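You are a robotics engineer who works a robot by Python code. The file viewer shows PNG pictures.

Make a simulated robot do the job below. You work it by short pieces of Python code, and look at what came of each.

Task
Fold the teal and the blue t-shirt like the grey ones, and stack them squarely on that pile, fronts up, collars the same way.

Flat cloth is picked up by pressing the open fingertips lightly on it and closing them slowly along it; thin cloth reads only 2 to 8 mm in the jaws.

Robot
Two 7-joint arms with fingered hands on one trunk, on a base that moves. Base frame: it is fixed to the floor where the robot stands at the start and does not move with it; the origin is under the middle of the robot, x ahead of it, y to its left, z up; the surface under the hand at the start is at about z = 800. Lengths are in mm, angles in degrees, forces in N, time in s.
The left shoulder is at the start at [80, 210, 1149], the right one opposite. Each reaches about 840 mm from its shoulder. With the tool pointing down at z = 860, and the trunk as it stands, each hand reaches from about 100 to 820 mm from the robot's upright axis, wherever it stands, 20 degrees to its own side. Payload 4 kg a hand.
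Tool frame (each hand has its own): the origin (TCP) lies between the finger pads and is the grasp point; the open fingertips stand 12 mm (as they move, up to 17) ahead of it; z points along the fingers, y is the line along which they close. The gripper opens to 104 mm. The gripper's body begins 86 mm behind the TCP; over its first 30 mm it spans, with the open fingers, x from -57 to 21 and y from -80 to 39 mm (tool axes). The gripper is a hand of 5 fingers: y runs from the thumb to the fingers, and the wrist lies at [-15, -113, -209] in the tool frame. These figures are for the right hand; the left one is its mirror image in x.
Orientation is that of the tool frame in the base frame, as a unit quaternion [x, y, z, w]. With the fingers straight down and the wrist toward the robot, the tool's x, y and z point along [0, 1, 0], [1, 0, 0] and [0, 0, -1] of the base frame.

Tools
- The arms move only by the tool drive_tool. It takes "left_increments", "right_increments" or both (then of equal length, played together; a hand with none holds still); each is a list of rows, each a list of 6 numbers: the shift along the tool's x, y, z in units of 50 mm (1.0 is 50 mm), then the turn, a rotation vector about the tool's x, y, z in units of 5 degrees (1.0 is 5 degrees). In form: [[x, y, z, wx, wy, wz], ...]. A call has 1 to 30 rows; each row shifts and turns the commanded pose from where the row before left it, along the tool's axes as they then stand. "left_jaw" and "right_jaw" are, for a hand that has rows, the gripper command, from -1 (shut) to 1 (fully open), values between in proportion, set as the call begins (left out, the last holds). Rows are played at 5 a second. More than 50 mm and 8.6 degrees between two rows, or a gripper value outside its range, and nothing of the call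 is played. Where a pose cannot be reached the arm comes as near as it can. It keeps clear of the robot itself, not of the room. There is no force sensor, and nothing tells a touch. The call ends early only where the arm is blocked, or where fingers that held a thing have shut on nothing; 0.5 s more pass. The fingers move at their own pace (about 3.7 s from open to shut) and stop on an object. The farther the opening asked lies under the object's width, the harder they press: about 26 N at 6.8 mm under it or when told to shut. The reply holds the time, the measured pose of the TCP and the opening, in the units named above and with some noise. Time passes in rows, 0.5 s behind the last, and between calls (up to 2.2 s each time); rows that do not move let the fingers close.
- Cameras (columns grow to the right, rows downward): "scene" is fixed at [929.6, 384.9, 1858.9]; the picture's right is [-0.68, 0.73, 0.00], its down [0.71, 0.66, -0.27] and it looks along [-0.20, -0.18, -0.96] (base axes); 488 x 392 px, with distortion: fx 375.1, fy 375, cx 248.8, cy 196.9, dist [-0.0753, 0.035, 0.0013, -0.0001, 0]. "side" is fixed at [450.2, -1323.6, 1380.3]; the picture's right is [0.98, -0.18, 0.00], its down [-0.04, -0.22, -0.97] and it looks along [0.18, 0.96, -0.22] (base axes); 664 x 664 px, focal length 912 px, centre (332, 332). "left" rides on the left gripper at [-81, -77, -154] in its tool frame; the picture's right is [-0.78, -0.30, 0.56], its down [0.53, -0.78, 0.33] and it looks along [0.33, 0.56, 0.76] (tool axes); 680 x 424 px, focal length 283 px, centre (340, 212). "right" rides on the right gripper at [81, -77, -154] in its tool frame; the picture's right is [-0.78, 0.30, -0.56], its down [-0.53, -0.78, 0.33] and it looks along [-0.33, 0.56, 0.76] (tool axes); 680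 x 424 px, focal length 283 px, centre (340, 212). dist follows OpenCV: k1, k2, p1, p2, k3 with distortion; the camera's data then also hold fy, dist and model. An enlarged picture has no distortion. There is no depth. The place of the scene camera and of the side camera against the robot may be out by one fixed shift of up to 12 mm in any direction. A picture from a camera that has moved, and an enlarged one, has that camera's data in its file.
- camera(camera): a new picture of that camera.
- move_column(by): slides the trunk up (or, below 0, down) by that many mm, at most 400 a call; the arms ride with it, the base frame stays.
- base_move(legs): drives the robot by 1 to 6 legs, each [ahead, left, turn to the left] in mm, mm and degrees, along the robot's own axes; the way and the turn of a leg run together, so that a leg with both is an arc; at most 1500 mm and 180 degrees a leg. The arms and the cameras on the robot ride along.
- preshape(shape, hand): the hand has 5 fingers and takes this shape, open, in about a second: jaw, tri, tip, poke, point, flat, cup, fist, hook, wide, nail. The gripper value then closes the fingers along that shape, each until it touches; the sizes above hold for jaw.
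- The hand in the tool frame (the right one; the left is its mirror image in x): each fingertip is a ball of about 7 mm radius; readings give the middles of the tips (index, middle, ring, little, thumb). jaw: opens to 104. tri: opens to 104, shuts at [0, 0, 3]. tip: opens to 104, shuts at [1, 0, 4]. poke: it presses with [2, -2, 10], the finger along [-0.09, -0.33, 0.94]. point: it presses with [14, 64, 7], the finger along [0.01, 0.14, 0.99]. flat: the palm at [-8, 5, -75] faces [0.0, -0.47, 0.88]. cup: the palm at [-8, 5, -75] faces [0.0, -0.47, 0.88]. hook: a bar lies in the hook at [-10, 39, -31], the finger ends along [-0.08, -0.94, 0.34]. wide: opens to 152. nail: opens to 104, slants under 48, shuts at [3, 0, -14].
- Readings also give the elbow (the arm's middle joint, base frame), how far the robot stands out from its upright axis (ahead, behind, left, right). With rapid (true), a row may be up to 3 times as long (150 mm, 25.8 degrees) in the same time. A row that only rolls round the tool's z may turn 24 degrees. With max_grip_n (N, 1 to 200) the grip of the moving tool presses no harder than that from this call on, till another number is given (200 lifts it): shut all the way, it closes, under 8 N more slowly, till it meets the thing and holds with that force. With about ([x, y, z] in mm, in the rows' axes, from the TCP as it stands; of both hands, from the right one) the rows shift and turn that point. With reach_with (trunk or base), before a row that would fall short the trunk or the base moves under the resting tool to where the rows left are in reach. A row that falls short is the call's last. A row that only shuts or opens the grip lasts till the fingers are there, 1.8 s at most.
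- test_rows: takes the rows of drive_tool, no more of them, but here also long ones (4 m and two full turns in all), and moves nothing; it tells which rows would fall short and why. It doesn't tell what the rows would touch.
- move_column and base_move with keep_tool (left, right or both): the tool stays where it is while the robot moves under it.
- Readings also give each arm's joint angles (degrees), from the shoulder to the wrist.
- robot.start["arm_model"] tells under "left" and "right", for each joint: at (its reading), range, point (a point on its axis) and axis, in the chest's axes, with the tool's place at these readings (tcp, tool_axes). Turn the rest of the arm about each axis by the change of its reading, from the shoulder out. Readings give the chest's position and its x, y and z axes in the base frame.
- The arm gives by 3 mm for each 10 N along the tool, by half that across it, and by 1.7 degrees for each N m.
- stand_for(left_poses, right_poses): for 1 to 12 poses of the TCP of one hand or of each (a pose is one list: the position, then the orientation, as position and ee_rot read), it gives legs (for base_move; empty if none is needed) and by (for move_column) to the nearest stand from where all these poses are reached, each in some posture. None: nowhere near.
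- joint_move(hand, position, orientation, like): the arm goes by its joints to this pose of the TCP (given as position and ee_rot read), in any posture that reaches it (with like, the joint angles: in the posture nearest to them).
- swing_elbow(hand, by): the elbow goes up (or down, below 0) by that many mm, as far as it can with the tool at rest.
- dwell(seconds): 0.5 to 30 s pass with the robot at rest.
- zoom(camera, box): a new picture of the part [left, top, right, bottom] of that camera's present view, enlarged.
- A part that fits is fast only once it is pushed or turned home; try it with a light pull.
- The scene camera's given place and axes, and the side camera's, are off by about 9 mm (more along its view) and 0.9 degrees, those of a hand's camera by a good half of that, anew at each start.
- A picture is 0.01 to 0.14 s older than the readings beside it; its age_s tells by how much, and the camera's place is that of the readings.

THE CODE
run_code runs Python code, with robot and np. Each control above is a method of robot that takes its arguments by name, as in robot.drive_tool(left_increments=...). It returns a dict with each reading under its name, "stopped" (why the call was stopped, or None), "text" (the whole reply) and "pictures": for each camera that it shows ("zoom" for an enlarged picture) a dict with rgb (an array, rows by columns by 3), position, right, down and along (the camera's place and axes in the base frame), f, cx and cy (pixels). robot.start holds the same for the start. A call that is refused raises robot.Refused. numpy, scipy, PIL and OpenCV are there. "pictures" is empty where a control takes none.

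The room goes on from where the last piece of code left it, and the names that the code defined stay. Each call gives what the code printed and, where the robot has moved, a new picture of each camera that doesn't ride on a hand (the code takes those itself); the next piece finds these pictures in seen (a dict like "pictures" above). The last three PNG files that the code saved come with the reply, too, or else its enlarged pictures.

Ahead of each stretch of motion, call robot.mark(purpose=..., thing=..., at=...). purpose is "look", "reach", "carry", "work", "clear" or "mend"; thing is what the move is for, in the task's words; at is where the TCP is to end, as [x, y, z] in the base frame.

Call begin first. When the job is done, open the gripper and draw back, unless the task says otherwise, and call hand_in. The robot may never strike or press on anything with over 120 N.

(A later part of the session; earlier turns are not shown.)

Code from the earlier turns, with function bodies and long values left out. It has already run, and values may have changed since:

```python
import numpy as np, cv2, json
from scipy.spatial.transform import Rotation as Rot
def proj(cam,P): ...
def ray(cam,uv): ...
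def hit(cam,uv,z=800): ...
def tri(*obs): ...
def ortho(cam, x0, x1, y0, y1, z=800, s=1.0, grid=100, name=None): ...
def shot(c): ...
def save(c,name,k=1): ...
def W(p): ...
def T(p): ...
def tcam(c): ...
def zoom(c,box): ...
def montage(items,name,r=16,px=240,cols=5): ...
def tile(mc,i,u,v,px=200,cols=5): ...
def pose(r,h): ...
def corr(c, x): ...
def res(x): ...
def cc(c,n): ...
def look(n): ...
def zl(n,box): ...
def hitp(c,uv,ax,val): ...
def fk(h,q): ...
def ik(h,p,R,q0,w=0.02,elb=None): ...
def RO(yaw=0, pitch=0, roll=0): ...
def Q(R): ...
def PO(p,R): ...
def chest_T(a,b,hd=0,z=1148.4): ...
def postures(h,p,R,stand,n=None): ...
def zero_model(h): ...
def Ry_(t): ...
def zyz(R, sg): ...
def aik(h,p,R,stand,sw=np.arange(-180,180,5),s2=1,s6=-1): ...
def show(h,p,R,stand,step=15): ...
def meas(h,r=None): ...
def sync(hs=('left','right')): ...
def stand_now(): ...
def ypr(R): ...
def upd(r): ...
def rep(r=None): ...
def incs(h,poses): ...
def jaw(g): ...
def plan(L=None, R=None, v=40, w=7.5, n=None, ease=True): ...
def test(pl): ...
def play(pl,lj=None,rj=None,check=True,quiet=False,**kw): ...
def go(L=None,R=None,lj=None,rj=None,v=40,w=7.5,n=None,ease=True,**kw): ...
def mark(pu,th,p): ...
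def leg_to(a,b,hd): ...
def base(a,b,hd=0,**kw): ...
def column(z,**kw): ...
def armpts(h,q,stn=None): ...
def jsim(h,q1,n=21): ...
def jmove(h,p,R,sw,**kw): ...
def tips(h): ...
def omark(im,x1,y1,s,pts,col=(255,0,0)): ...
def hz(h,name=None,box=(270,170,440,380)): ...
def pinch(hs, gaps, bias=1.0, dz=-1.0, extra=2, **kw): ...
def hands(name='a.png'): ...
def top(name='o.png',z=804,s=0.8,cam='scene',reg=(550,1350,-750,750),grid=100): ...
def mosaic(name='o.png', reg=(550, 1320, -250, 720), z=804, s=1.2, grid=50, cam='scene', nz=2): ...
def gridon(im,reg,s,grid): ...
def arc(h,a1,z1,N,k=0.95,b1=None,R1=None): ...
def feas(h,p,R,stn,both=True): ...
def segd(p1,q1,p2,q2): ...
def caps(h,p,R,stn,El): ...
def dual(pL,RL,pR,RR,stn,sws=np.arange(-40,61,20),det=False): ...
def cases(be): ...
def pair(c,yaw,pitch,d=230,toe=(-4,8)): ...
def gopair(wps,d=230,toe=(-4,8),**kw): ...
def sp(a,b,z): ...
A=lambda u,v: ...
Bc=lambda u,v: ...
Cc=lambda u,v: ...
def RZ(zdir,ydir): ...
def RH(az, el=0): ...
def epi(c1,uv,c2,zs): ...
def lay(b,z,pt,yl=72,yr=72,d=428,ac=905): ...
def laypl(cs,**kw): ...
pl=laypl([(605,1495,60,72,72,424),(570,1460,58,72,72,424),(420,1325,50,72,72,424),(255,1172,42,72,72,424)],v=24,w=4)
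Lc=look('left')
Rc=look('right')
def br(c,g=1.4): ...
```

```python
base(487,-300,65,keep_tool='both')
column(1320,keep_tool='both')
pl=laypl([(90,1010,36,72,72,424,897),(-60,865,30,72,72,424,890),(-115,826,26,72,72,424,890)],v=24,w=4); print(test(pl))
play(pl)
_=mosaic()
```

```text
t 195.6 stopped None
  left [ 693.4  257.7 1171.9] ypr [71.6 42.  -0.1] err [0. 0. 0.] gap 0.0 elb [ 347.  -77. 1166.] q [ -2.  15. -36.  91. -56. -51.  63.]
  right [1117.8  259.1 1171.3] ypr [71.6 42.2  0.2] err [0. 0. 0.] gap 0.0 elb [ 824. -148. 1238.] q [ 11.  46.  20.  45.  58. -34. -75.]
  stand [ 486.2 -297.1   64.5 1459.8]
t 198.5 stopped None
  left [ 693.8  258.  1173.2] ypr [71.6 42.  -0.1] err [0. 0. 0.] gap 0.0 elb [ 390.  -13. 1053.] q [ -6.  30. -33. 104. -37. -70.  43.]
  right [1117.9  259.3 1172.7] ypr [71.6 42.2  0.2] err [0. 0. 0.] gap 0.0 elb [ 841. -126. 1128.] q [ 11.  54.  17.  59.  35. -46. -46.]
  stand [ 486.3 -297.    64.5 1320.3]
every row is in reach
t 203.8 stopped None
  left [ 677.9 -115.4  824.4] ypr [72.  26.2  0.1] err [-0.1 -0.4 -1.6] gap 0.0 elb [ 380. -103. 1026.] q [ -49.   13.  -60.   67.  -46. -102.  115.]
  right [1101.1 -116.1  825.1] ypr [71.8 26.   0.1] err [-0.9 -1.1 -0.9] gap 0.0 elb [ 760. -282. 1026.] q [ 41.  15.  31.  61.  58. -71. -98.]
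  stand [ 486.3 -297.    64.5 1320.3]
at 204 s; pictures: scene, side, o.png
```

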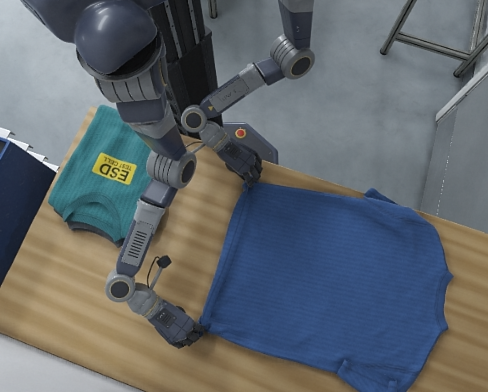

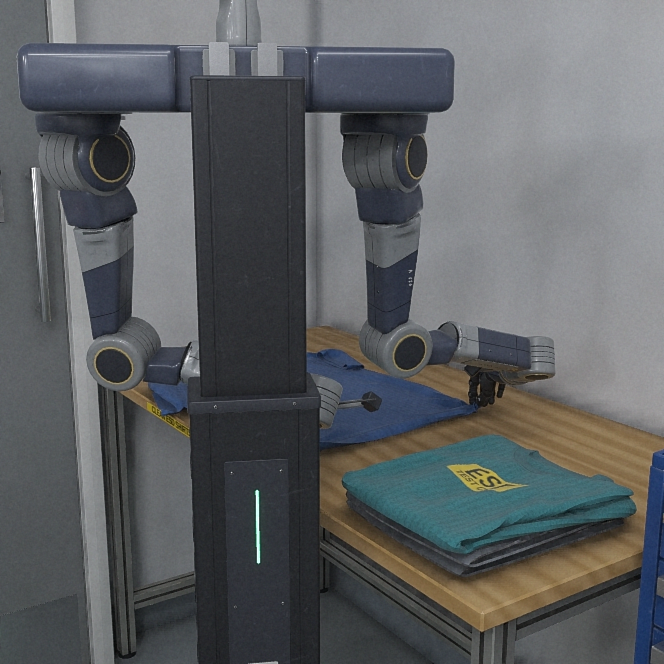

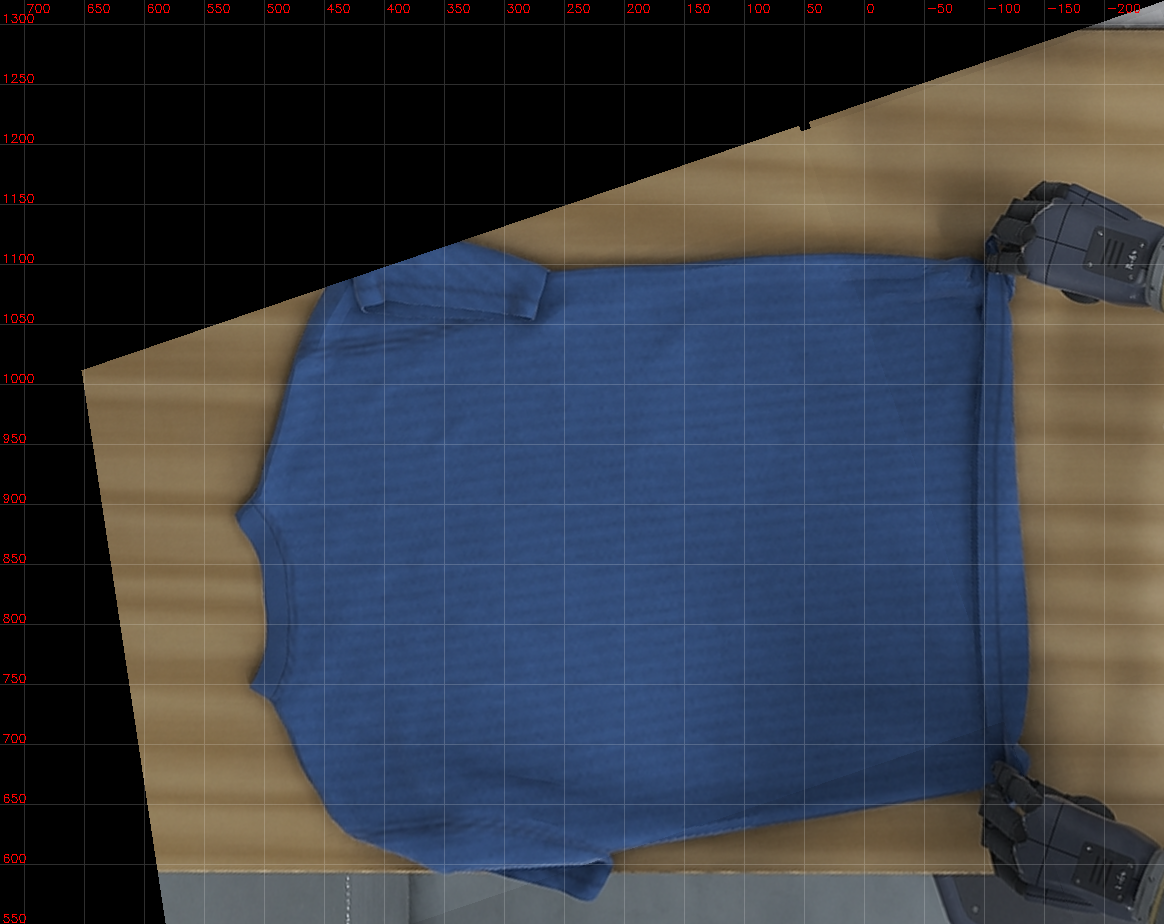

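```python
pl=plan(L=[([690,-128,826],RO(72,22)),([712,-152,824],RO(72,18))],R=[([1112,-160,826],RO(72,22)),([1133,-203,824],RO(72,18))],v=12); print(test(pl),[round(np.linalg.norm(a[0]-b[0])) for a,b in zip(pl['left'],pl['right'])])
play(pl)
_=mosaic()
a=hz('left');b=hz('right');save(np.hstack([br(a),br(b)]),'a.png')
```

```text
every row is in reach [424, 423, 423, 423, 423, 423, 424, 424, 424, 424]
t 206.8 stopped None
  left [ 712.7 -151.9  821.8] ypr [71.9 18.   0.3] err [ 0.7  0.1 -2.2] gap 0.0 elb [ 429. -108. 1038.] q [ -59.   22.  -55.   62.  -31. -101.  115.]
  right [1132.4 -203.9  823.7] ypr [71.6 18.2  0.2] err [-0.6 -0.9 -0.3] gap 0.0 elb [ 807. -287. 1038.] q [  54.   23.   31.   56.   44.  -81. -100.]
  stand [ 486.3 -297.    64.5 1320.3]
at 207 s; pictures: scene, side, o.png, a.png
```

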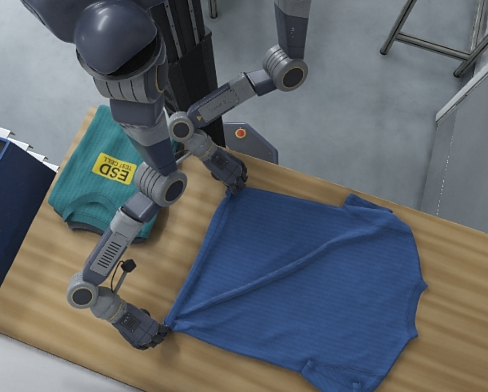

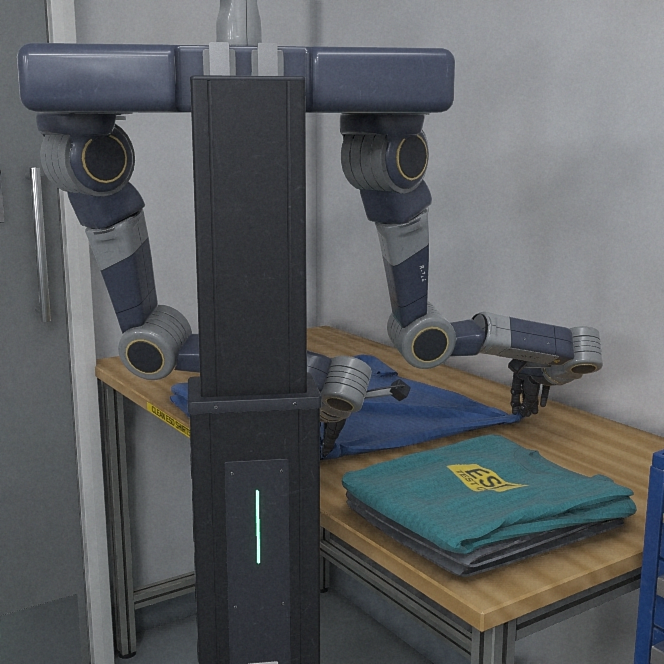

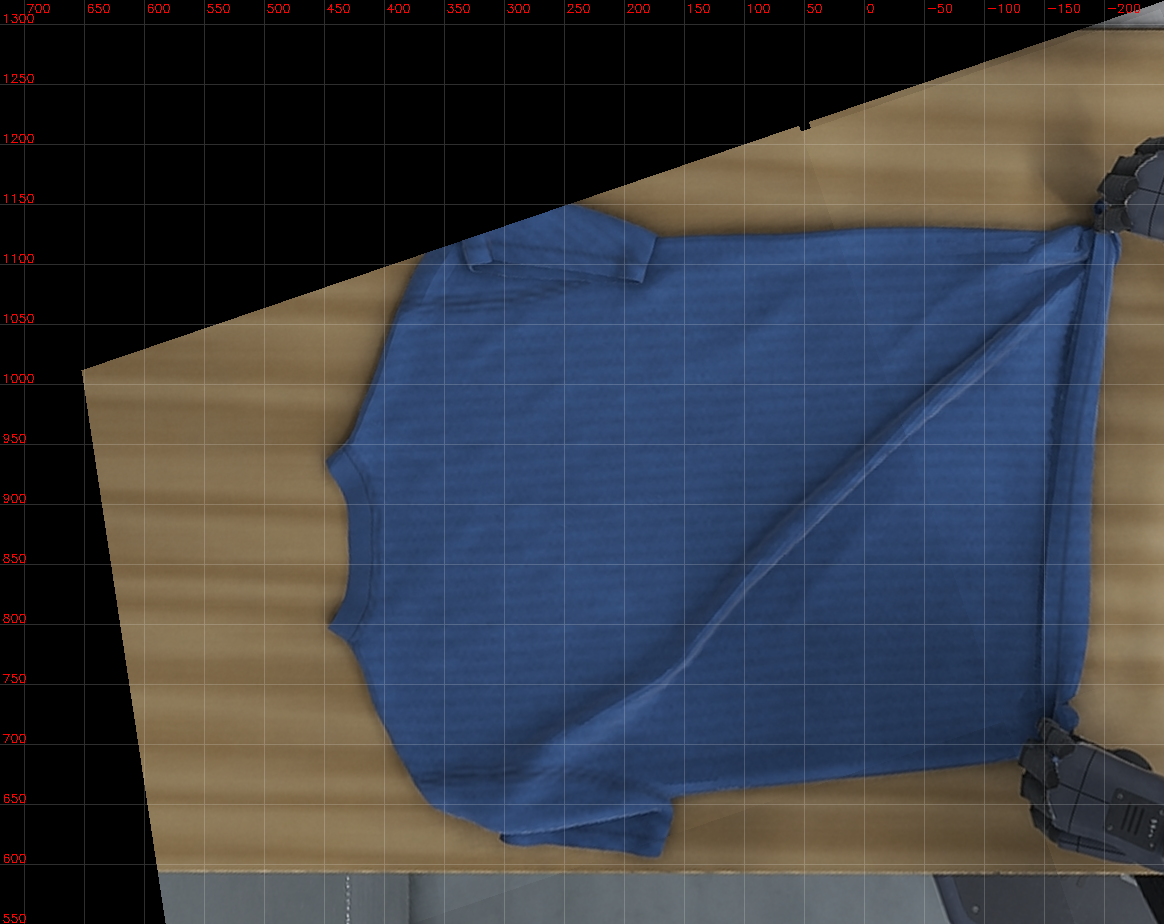

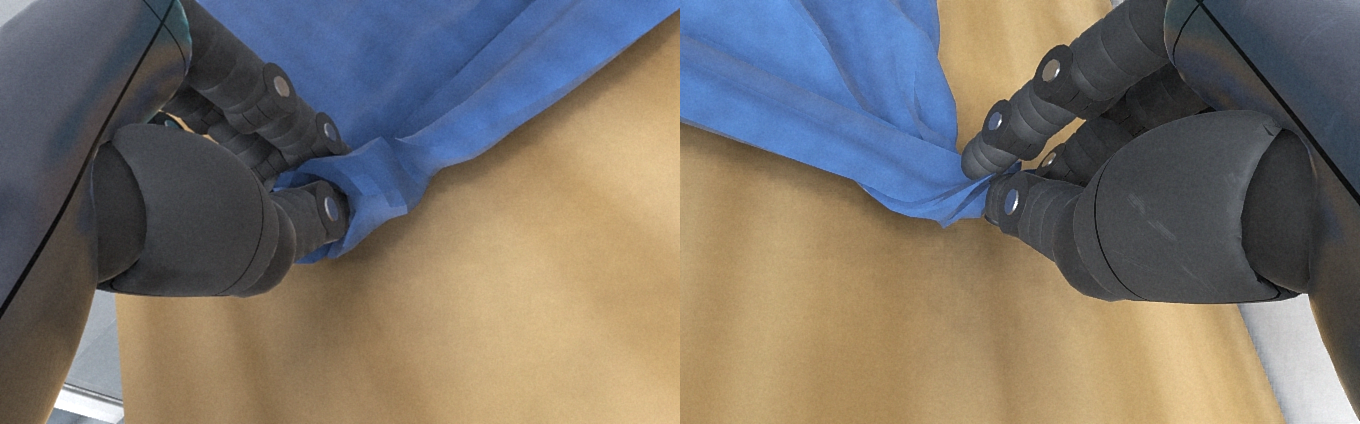

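```python
pl=plan(L=[([709,-175,826],RO(72,18)),([708,-200,825],RO(72,18))],R=[([1133,-204,824],RO(72,18)),([1133,-206,824],RO(72,18))],v=10); print(test(pl))
play(pl)
_=mosaic()
```

```text
every row is in reach
t 208.5 stopped None
  left [ 708.9 -199.6  822.7] ypr [71.9 18.1  0.3] err [ 0.9  0.4 -2.3] gap 0.0 elb [ 452. -132. 1046.] q [ -70.   26.  -52.   57.  -25. -105.  121.]
  right [1132.5 -206.5  823.9] ypr [71.6 18.2  0. ] err [-0.5 -0.5 -0.1] gap 0.0 elb [ 807. -288. 1038.] q [  55.   23.   31.   56.   44.  -81. -100.]
  stand [ 486.3 -297.    64.5 1320.3]
at 209 s; pictures: scene, side, o.png
```

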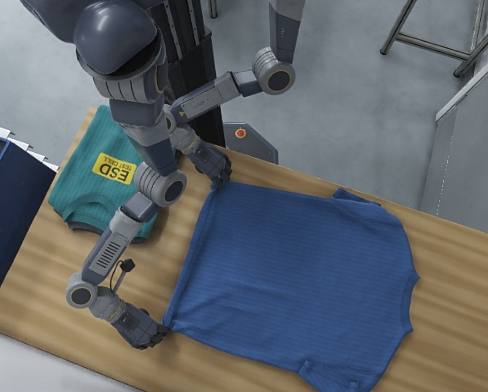

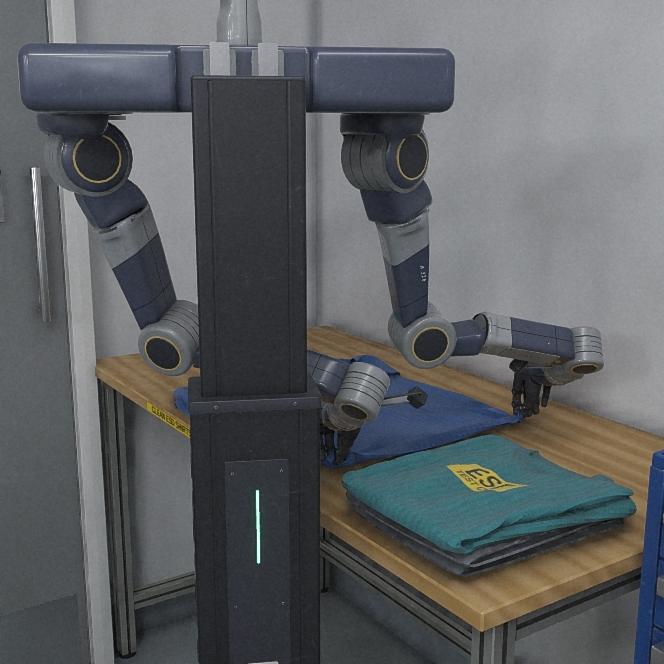

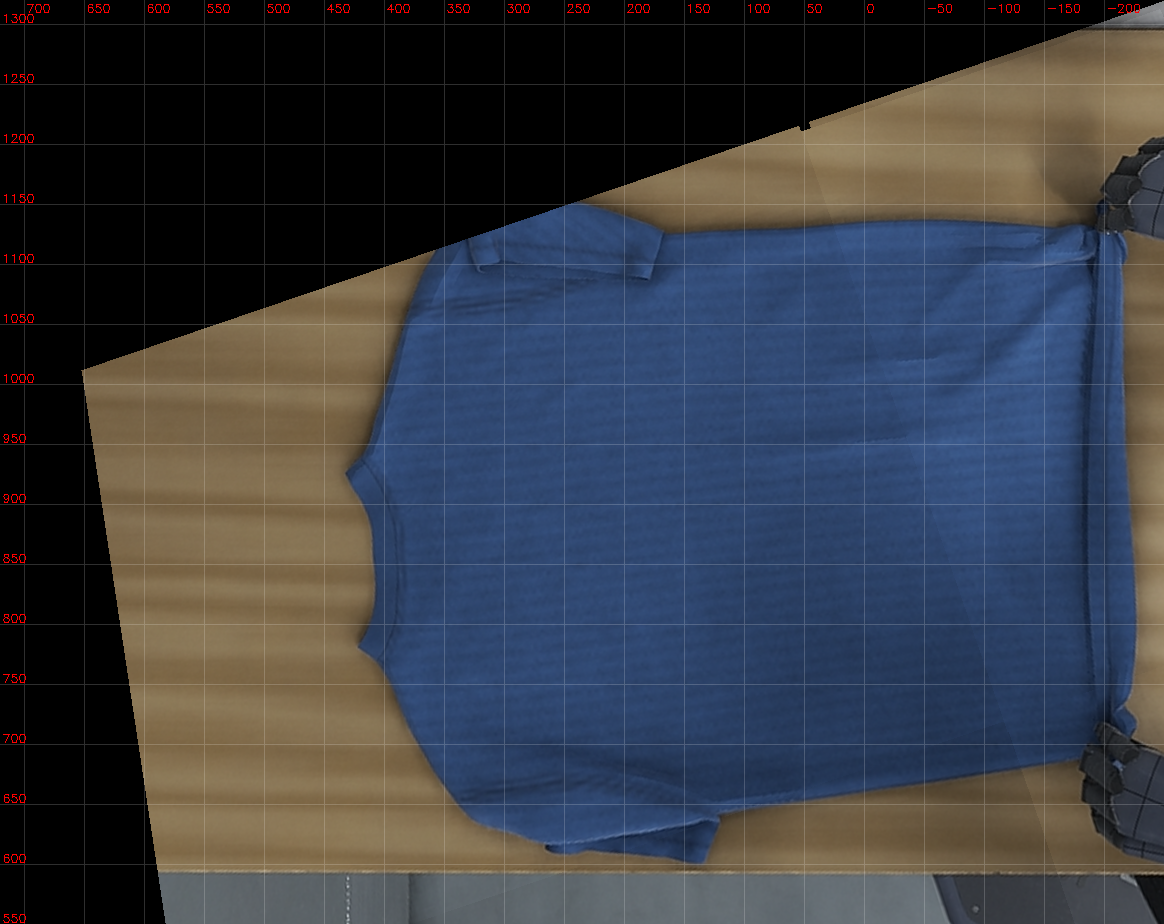

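```python
mark('clear','blue t-shirt',[690,-285,880])
pl=plan(L=[([705,-214,826],RO(68,8)),([697,-250,821],RO(62,0)),([684,-288,819],RO(58,-3)),([680,-280,890],RO(55,0))],
        R=[([1136,-216,824],RO(72,8)),([1144,-242,819],RO(72,0)),([1156,-268,817],RO(72,-3)),([1140,-265,890],RO(70,0))],v=9,w=4,n=20)
print(test(pl))
play(pl,lj=28,rj=28)
_=mosaic(reg=(550,1320,-350,520))
a=hz('left');b=hz('right');save(np.hstack([br(look('left')),br(look('right'))]),'a.png')
```

```text
every row is in reach
t 213.0 stopped None
  left [ 681.2 -279.4  887.3] ypr [55.3 -0.   0.1] err [ 1.2  0.6 -2.7] gap 28.8 elb [ 436. -120. 1040.] q [ -65.   23.  -54.   84.  -18. -108.  102.]
  right [1139.8 -265.3  889.4] ypr [70.   0.1 -0.1] err [-0.2 -0.3 -0.6] gap 29.0 elb [ 830. -290. 1046.] q [ 57.  28.  25.  71.  26. -93. -83.]
  stand [ 486.3 -297.    64.5 1320.4]
at 213 s; pictures: scene, side, o.png, a.png
```

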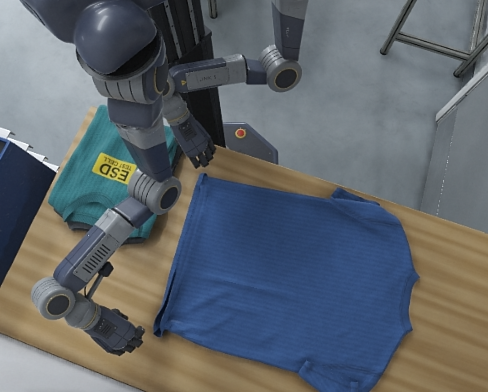

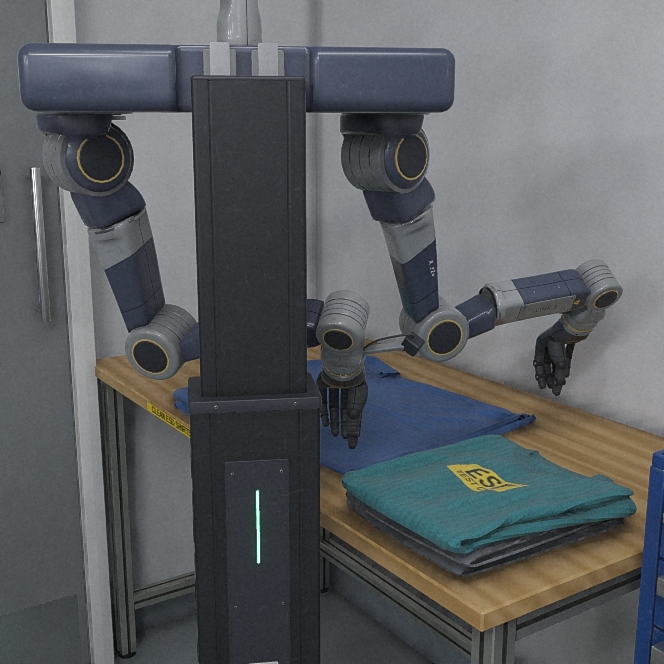

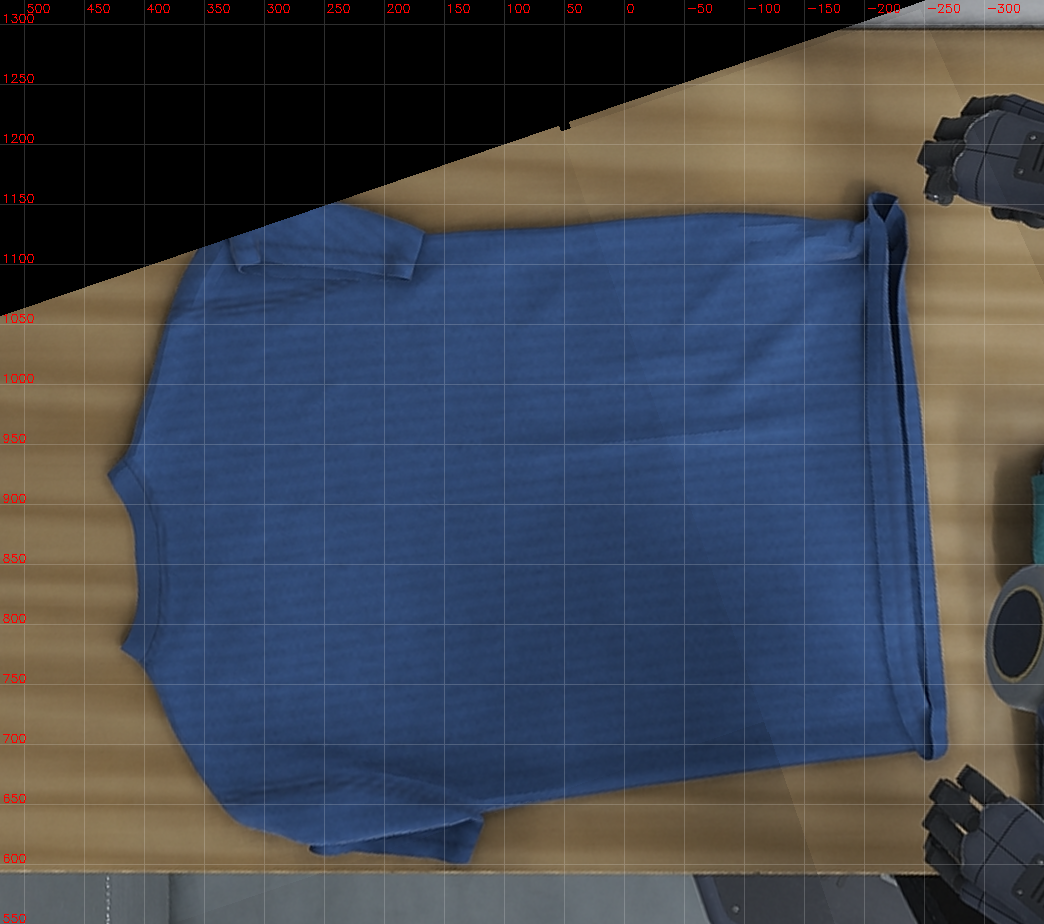

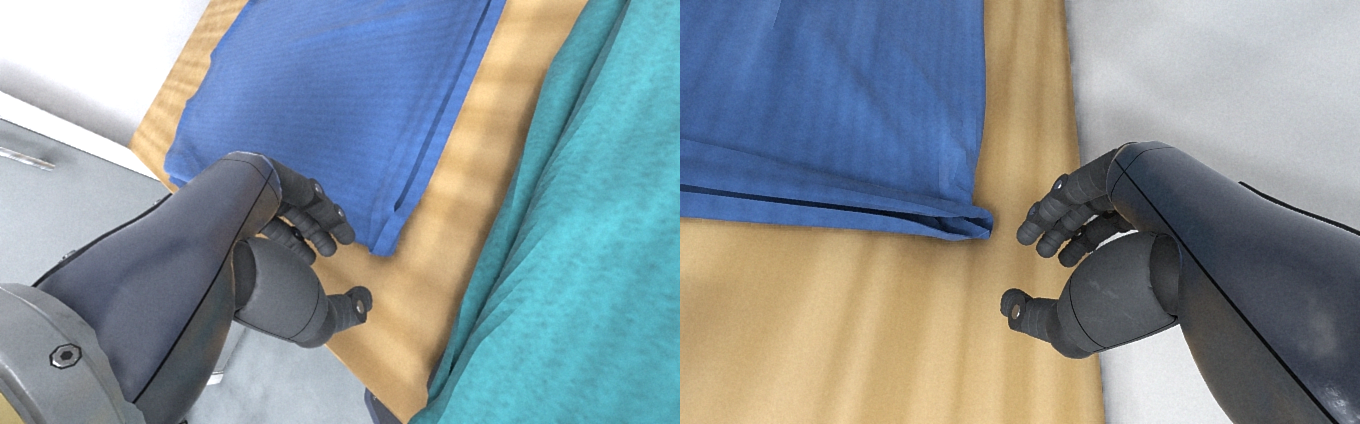

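```python
save(br(zl('right',[100,130,340,280])),'a.png',1.5)
save(br(zl('left',[320,100,480,280])),'b.png',1.5)
save(br(zl('side',[450,375,560,460])),'c.png',1.3)
```

```text
at 213 s; pictures: a.png, b.png, c.png
```

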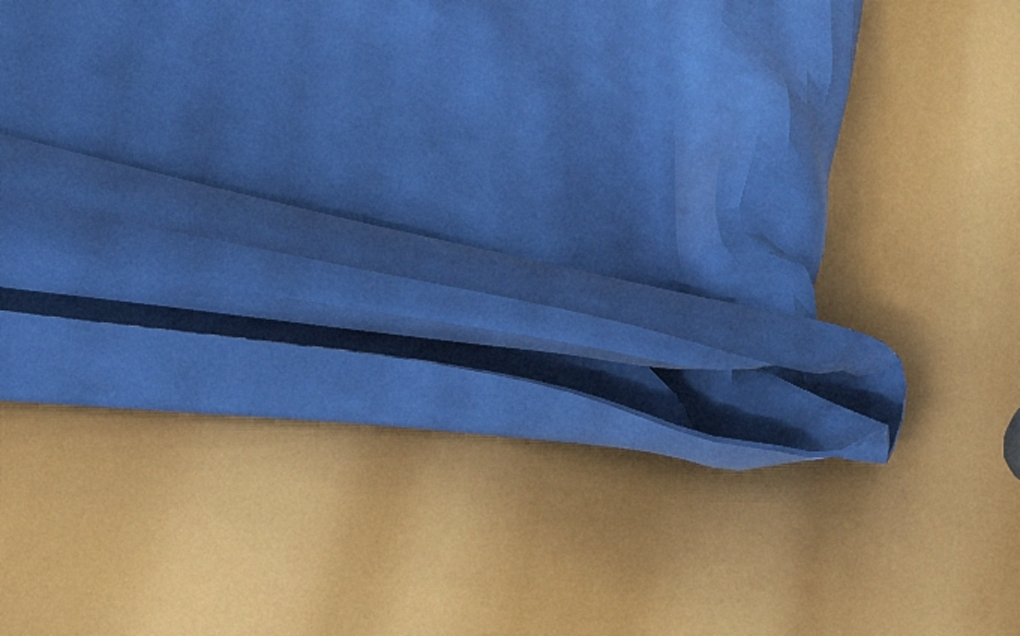

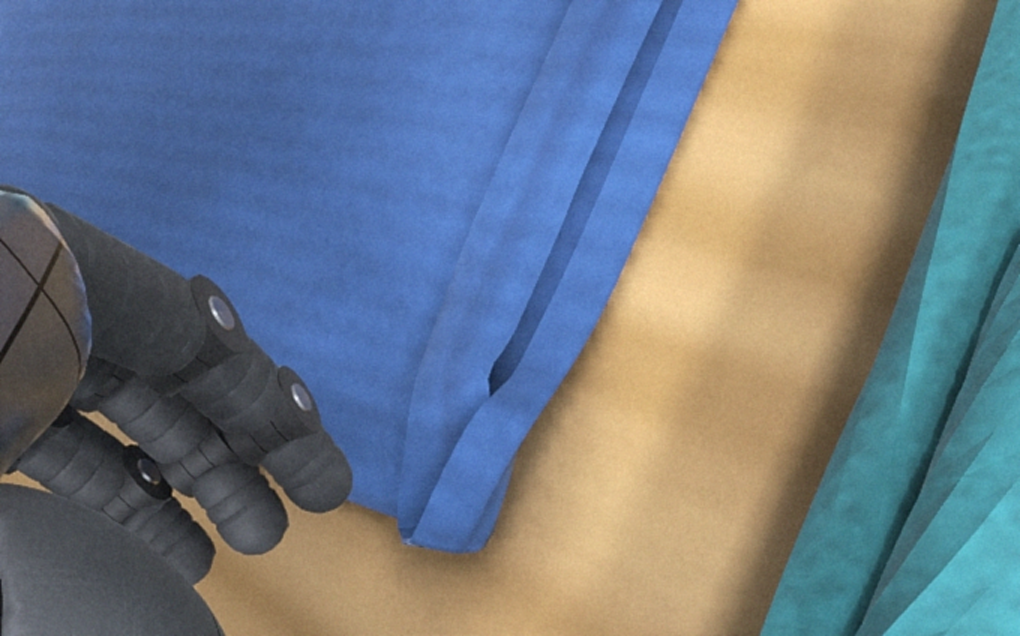

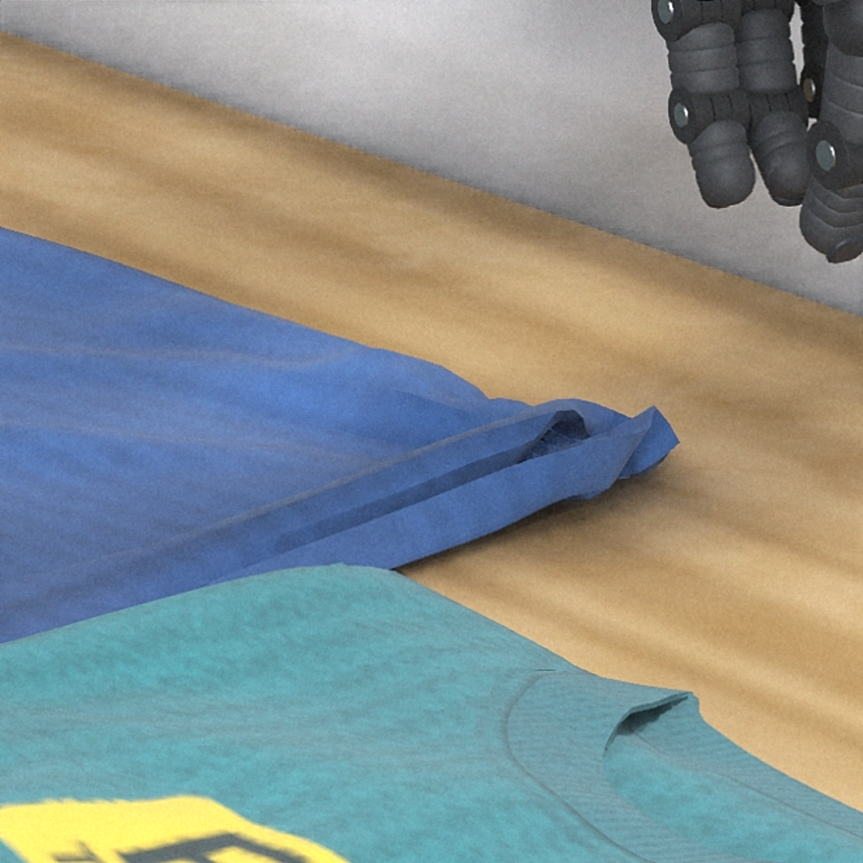

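```python
mark('work','blue t-shirt',[1095,-280,816])
pl=plan(L=[([760,-205,850],RO(65,0)),([772,-203,817.5],RO(65,0)),([776,-250,817],RO(65,0)),([780,-295,816.5],RO(65,0)),([772,-290,880],RO(60,0))],
        R=[([1095,-182,850],RO(78,0)),([1088,-178,816],RO(78,0)),([1092,-228,815.5],RO(78,0)),([1097,-278,815],RO(78,0)),([1085,-270,880],RO(74,0))],v=17,w=5)
print(len(pl['left']),test(pl))
play(pl,lj=12,rj=12)
_=mosaic(reg=(550,1320,-350,520))
save(np.hstack([br(look('left')),br(look('right'))]),'a.png')
```

```text
21 left hand would fall short: row 19 (row 19: the arm would meet the other arm; short by 15.0 mm and 1.0 degrees; another posture of the arm reaches the last pose; with reach_with the robot looks for a place from which the rows are in reach)
NOT PLAYED: left hand would fall short: row 19 (row 19: the arm would meet the other arm; short by 15.0 mm and 1.0 degrees; another posture of the arm reaches the last pose; with reach_with the robot looks for a place from which the rows are in reach)
Traceback (most recent call last):
  File "code72", line 6, in <module>
    play(pl,lj=12,rj=12)
    ~~~~^^^^^^^^^^^^^^^^
  File "code13", line 58, in play
    if 'short' in tx: print('NOT PLAYED:',tx); raise RuntimeError('short')
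                                               ^^^^^^^^^^^^^^^^^^^^^^^^^^^
RuntimeError: short
at 213 s; pictures: scene, side
```

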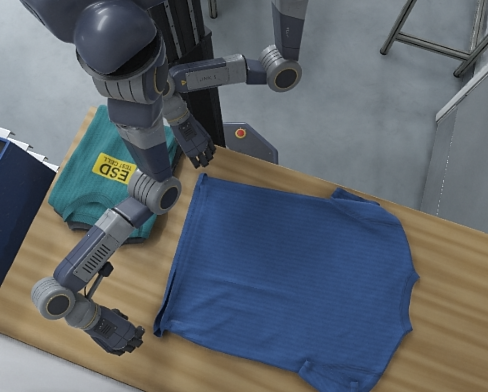

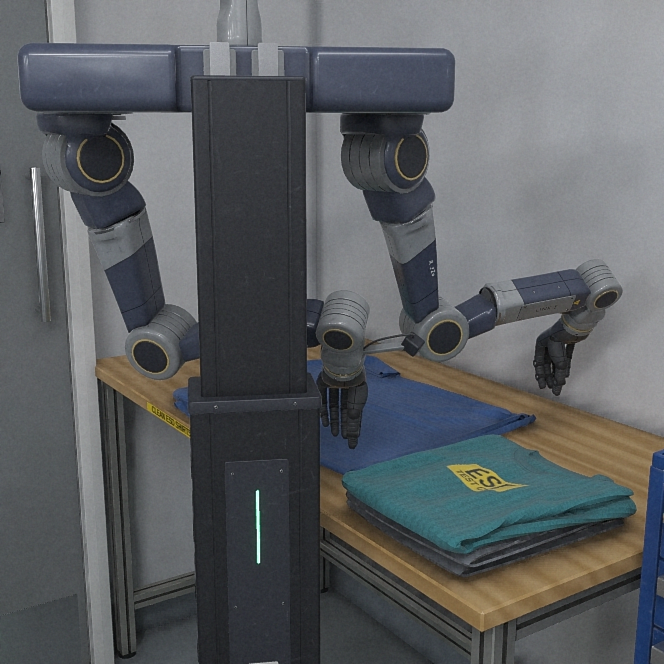

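```python
pl=plan(L=[([728,-210,850],RO(42,0)),([738,-207,818],RO(38,0)),([742,-252,817.5],RO(36,0)),([746,-296,817],RO(34,0)),([730,-285,885],RO(32,0))],
        R=[([1100,-182,850],RO(78,0)),([1093,-178,816],RO(78,0)),([1097,-228,815.5],RO(78,0)),([1102,-278,815],RO(78,0)),([1095,-270,885],RO(74,0))],v=15,w=5)
print(len(pl['left']),test(pl))
play(pl,lj=12,rj=12)
_=mosaic(reg=(550,1320,-350,520))
save(np.hstack([br(look('left')),br(look('right'))]),'a.png')
```

```text
22 every row is in reach
t 218.0 stopped None
  left [ 730.8 -284.1  882.3] ypr [31.9  0.1 -0.1] err [ 0.8  0.9 -2.7] gap 13.9 elb [ 438. -100. 1042.] q [-55.  24. -60.  84. -16. -90.  80.]
  right [1094.  -271.1  883.9] ypr [74.1 -0.  -0.1] err [-1.  -1.1 -1.1] gap 12.2 elb [ 795. -294. 1033.] q [ 56.  20.  26.  80.  28. -97. -86.]
  stand [ 486.3 -297.    64.5 1319.9]
at 218 s; pictures: scene, side, o.png, a.png
```

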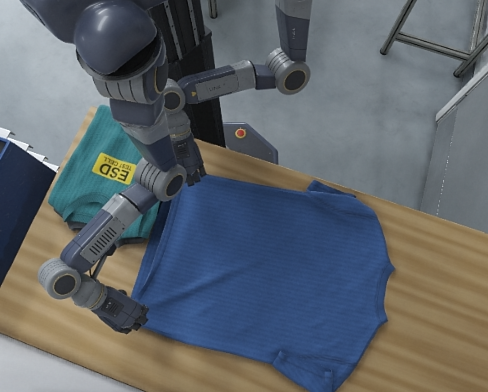

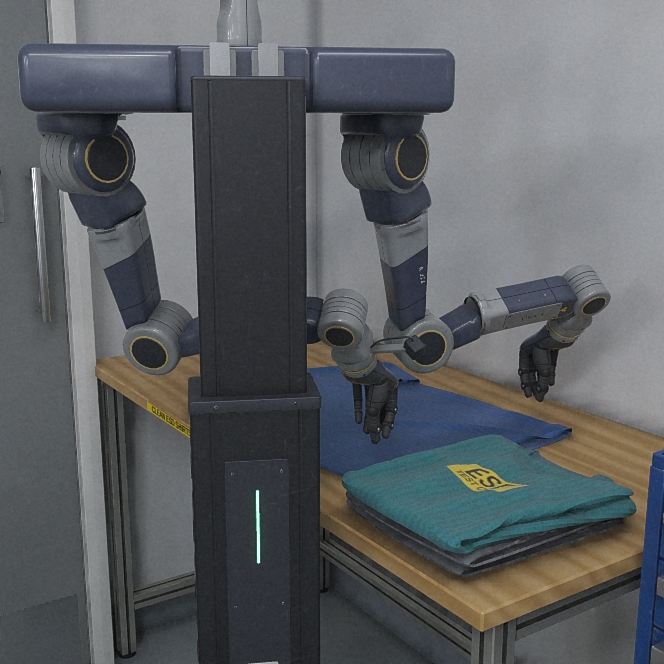

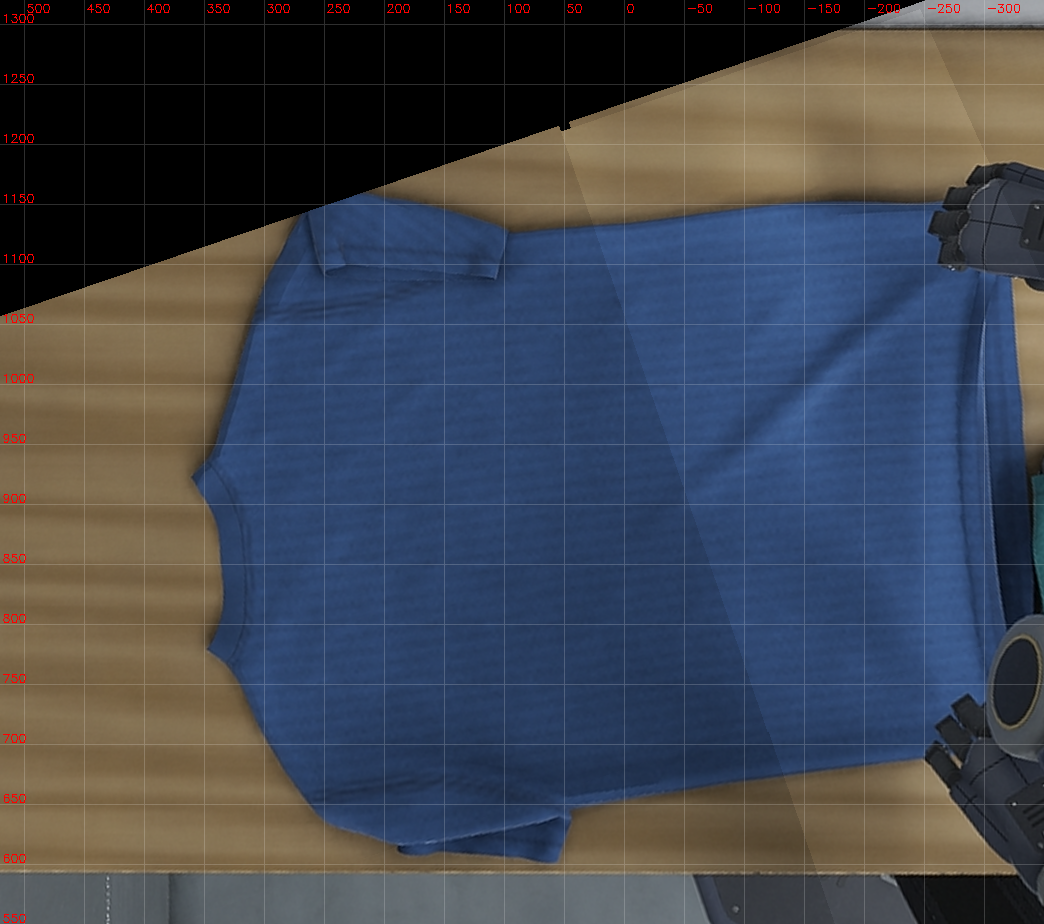

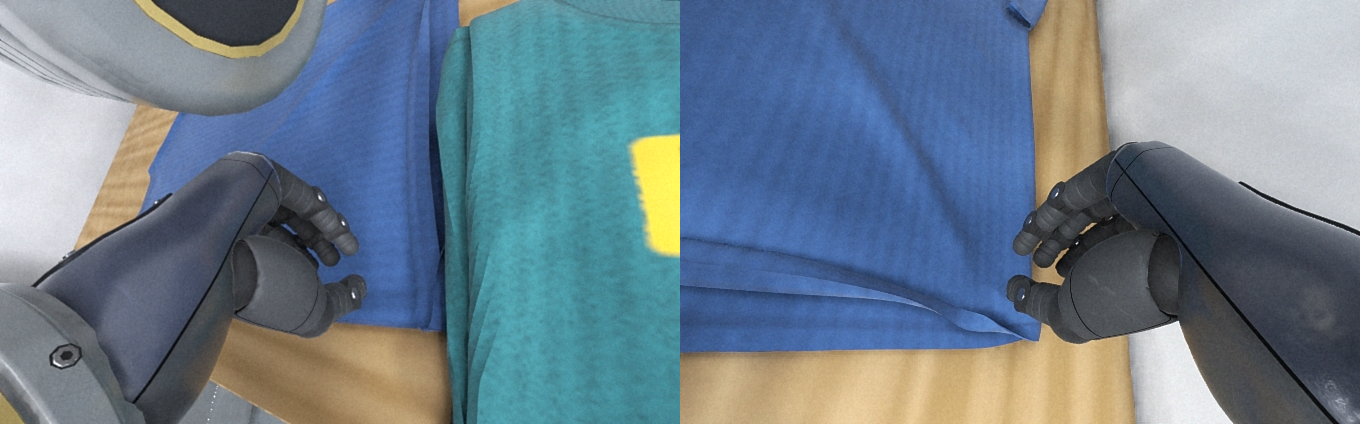

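```python
for stn in[(270,80,0,1280),(290,100,5,1280),(300,120,10,1280),(300,60,15,1280),(280,140,5,1270)]:
    print(stn,[dual(*c,stn)[:4] for c in[
      ([960,285,815],RO(10),[700,200,815],RO(55)),([985,445,815],RO(10),[725,360,815],RO(55)),
      ([635,330,812],RO(5),[720,-150,812],RO(5)),([1000,380,830],RO(5,0),[850,-140,822],RO(5))]])
print()
for stn in[(480,-20,55,1320),(470,-60,50,1320)]:
    print(stn,[dual(*c,stn)[:4] for c in[([700,225,815],RO(40),[1000,270,815],RO(60)),([725,385,815],RO(40),[1025,430,815],RO(60))]])
```

```text
(270, 80, 0, 1280) [(np.float64(40.0), 55, (np.int64(0), 1), (np.int64(0), 1)), (-999, 'left'), (np.float64(40.0), 268, (np.int64(0), -1), (np.int64(0), -1)), (-999, 'left')]
(290, 100, 5, 1280) [(np.float64(40.0), 66, (np.int64(0), 1), (np.int64(0), 1)), (-999, 'left'), (np.float64(40.0), 268, (np.int64(0), -1), (np.int64(0), -1)), (np.float64(40.0), 316, (np.int64(0), 1), (np.int64(0), 1))]
(300, 120, 10, 1280) [(np.float64(40.0), 75, (np.int64(0), 1), (np.int64(0), 1)), (-999, 'left'), (np.float64(40.0), 268, (np.int64(0), -1), (np.int64(0), -1)), (-999, 'left')]
(300, 60, 15, 1280) [(np.float64(40.0), 70, (np.int64(0), 1), (np.int64(0), 1)), (-999, 'left'), (np.float64(40.0), 256, (np.int64(0), -1), (np.int64(0), -1)), (-999, 'left')]
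(280, 140, 5, 1270) [(np.float64(40.0), 75, (np.int64(0), 1), (np.int64(0), 1)), (np.float64(40.0), 51, (np.int64(0), 1), (np.int64(0), 1)), (np.float64(40.0), 268, (np.int64(0), -1), (np.int64(0), -1)), (np.float64(40.0), 316, (np.int64(0), 1), (np.int64(0), 1))]

(480, -20, 55, 1320) [(np.float64(40.0), 72, (np.int64(0), -1), (np.int64(0), 1)), (np.float64(40.0), 131, (np.int64(0), 1), (np.int64(0), 1))]
(470, -60, 50, 1320) [(np.float64(40.0), 93, (np.int64(0), -1), (np.int64(0), 1)), (-999, 'right')]
at 218 s; pictures: none, as the robot has not moved
```

```python
def rel(p,R,stn_to,stn_from=None):
    # pose now that becomes (p,R) once the base stands at stn_to
    f=stn_from or stand_now(); Rz=Rot.from_euler('z',f[2]-stn_to[2],degrees=True).as_matrix()
    return (Rz@(np.array(p,float)-[stn_to[0],stn_to[1],0])+[f[0],f[1],0],Rz@R)
tgt=(305,130,2)
pl_,pr_=rel([960,280,930],RO(8),tgt),rel([705,195,930],RO(50),tgt)
pl=plan(L=[([690,-50,940],RO(50)),pl_],R=[([900,-150,950],RO(90)),pr_],v=45); print(pl_[0],pr_[0],test(pl))
mark('mend','blue t-shirt',[705,195,815])
play(pl)
base(*tgt)
column(1270)
_=mosaic(reg=(550,1320,-400,520))
```

```text
[656.2 353.1 930. ] [613.6  87.7 930. ] left hand would fall short: row 2 (row 2: the arm would meet the other arm; short by 11.0 mm and 1.0 degrees; another posture of the arm reaches the last pose; with reach_with the robot looks for a place from which the rows are in reach)
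NOT PLAYED: left hand would fall short: row 2 (row 2: the arm would meet the other arm; short by 11.0 mm and 1.0 degrees; another posture of the arm reaches the last pose; with reach_with the robot looks for a place from which the rows are in reach)
Traceback (most recent call last):
  File "code75", line 10, in <module>
    play(pl)
    ~~~~^^^^
  File "code13", line 58, in play
    if 'short' in tx: print('NOT PLAYED:',tx); raise RuntimeError('short')
                                               ^^^^^^^^^^^^^^^^^^^^^^^^^^^
RuntimeError: short
at 218 s; pictures: scene, side
```

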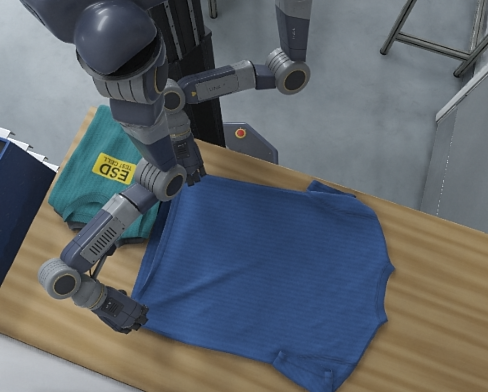

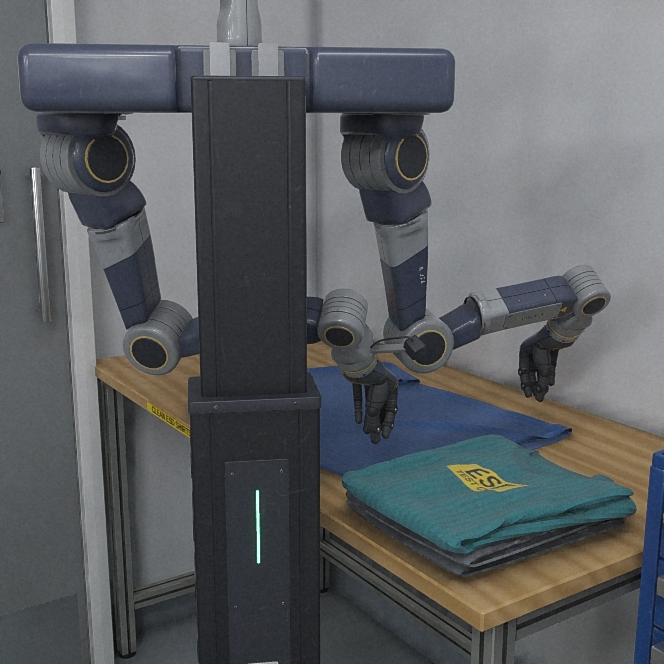

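```python
for mid in[(([690,-170,905],RO(36)),([1085,-255,900],RO(74))),(([670,-150,900],RO(36)),([1095,-265,900],RO(74)))]:
    pl=plan(L=[mid[0],([650,120,930],RO(58)),pl_],R=[mid[1],([900,-100,940],RO(90)),pr_],v=45); tx=test(pl); print(tx)
    if 'short' not in tx: break
play(pl)
base(*tgt)
column(1270)
_=mosaic(reg=(550,1320,-400,520))
```

```text
every row is in reach
t 223.0 stopped None
  left [657.3 354.2 928.2] ypr [70.3  0.2 -0. ] err [ 1.1  1.1 -1.8] gap 13.9 elb [ 398.   37. 1084.] q [  1.  42. -23.  58.  -1. -63.  26.]
  right [614.4  87.1 928. ] ypr [112.1  -0.1   0. ] err [ 0.7 -0.7 -2. ] gap 12.2 elb [ 729. -286. 1022.] q [ -7.  10. -29. 100.  11. -72. -10.]
  stand [ 486.3 -297.    64.5 1320.4]
t 226.0 stopped None
  left [958.2 281.9 927.6] ypr [ 8.2  0.1 -0.1] err [0. 0. 0.] gap 13.9 elb [ 556.  362. 1084.] q [  1.  42. -23.  58.  -1. -63.  27.]
  right [702.3 195.4 927.7] ypr [50.1 -0.2 -0.1] err [0. 0. 0.] gap 12.2 elb [ 425.  -82. 1022.] q [ -7.  10. -29. 100.  11. -72. -10.]
  stand [ 300.5  129.8    2.8 1320.4]
t 227.2 stopped None
  left [957.9 280.5 878.6] ypr [8.2 0.3 0. ] err [0. 0. 0.] gap 13.9 elb [ 556.  362. 1034.] q [  1.  42. -23.  58.  -1. -63.  26.]
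  right [701.7 194.3 877.9] ypr [50.1 -0.1 -0.1] err [0. 0. 0.] gap 12.2 elb [426. -82. 972.] q [ -6.  10. -30. 100.  11. -72. -10.]
  stand [ 300.5  129.8    2.8 1270.1]
at 227 s; pictures: scene, side, o.png
```

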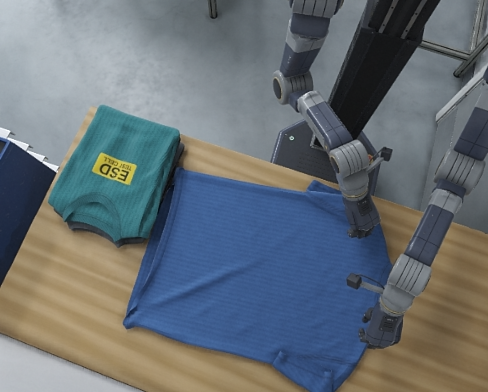

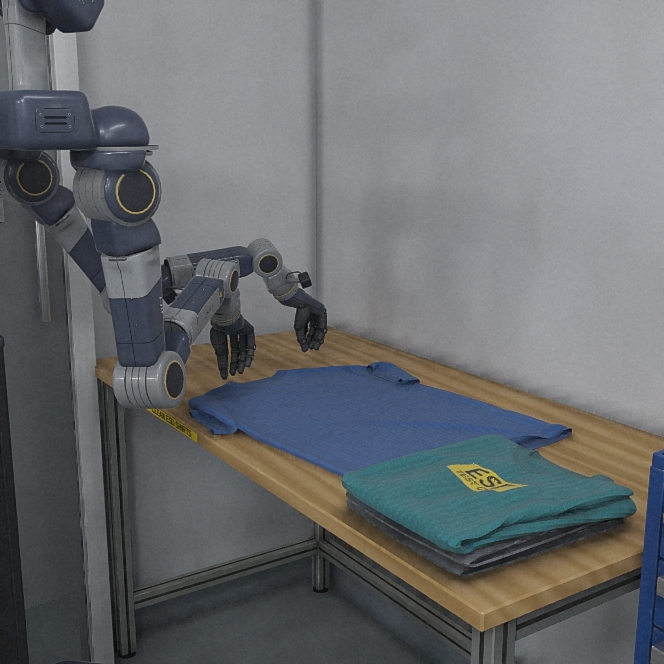

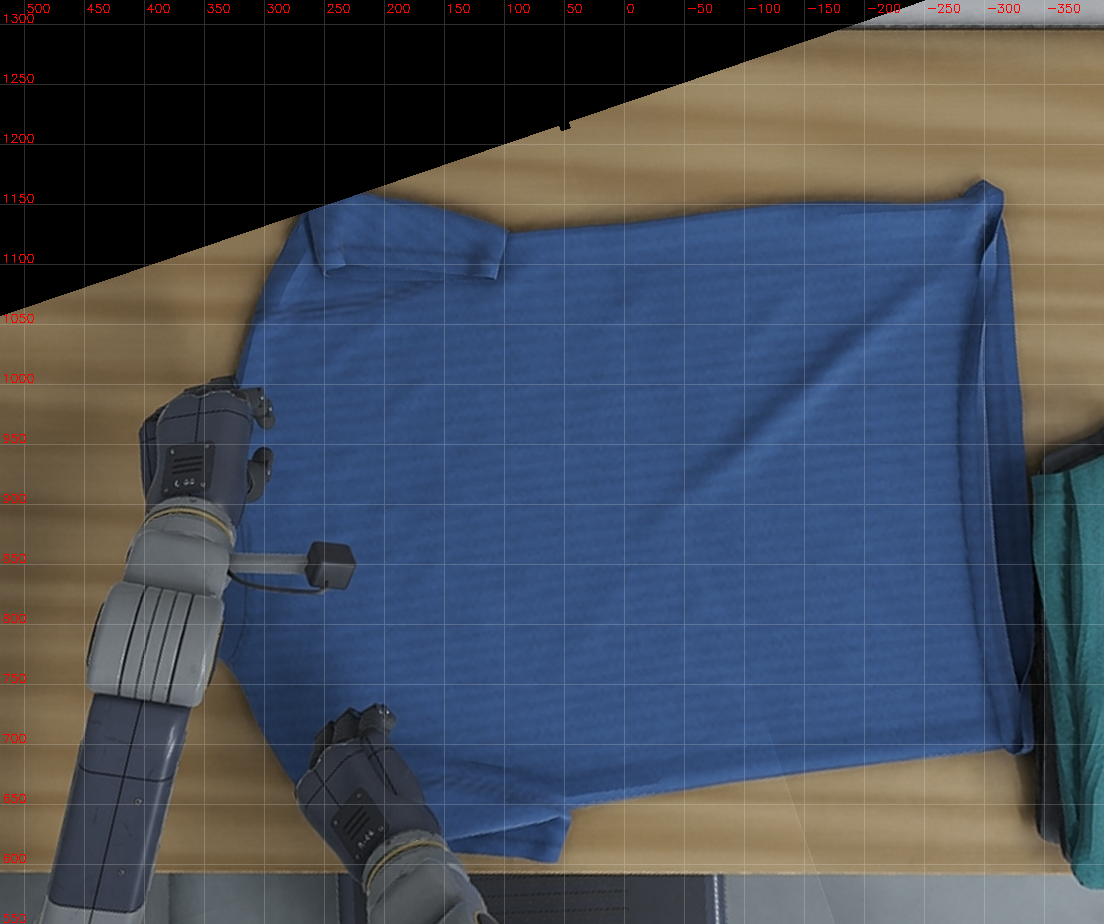

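```python
pl=plan(L=[([962,284,835],RO(8)),([964,286,814],RO(8))],R=[([722,228,835],RO(52)),([726,232,815],RO(52))],v=14)
pl2=plan(L=[([964,286,814],RO(8)),([982,436,814],RO(8))],R=[([726,232,815],RO(52)),([744,382,815],RO(52))],v=20); print(test(pl2))
play(pl)
mark('mend','blue t-shirt',[744,382,815])
go(L=[([982,436,813.5],RO(8))],R=[([744,382,814.5],RO(52))],v=14)
_=mosaic(reg=(550,1320,-400,560))
```

```text
every row is in reach
t 229.3 stopped None
  left [964.  285.8 814.6] ypr [8.2 0.1 0.1] err [-0.  -0.2  0.6] gap 14.1 elb [ 555.  358. 1033.] q [  0.  41. -22.  45.  -2. -51.  28.]
  right [726.1 231.4 815. ] ypr [52.  -0.   0.1] err [ 0.1 -0.6  0. ] gap 12.2 elb [453. -74. 976.] q [-10.  15. -31.  82.  14. -59. -10.]
  stand [ 300.5  129.8    2.8 1270.1]
t 232.5 stopped None
  left [982.3 436.9 814.5] ypr [ 8.2  0.1 -0.1] err [0.3 0.9 1. ] gap 6.1 elb [ 567.  407. 1051.] q [ 14.  47. -18.  36.  12. -44.   3.]
  right [743.9 381.9 815.2] ypr [52.  -0.1  0.1] err [-0.1 -0.1  0.7] gap 12.2 elb [ 540.   18. 1028.] q [-33.  40. -32.  51.  13. -49.  11.]
  stand [ 300.5  129.8    2.8 1270. ]
at 233 s; pictures: scene, side, o.png
```

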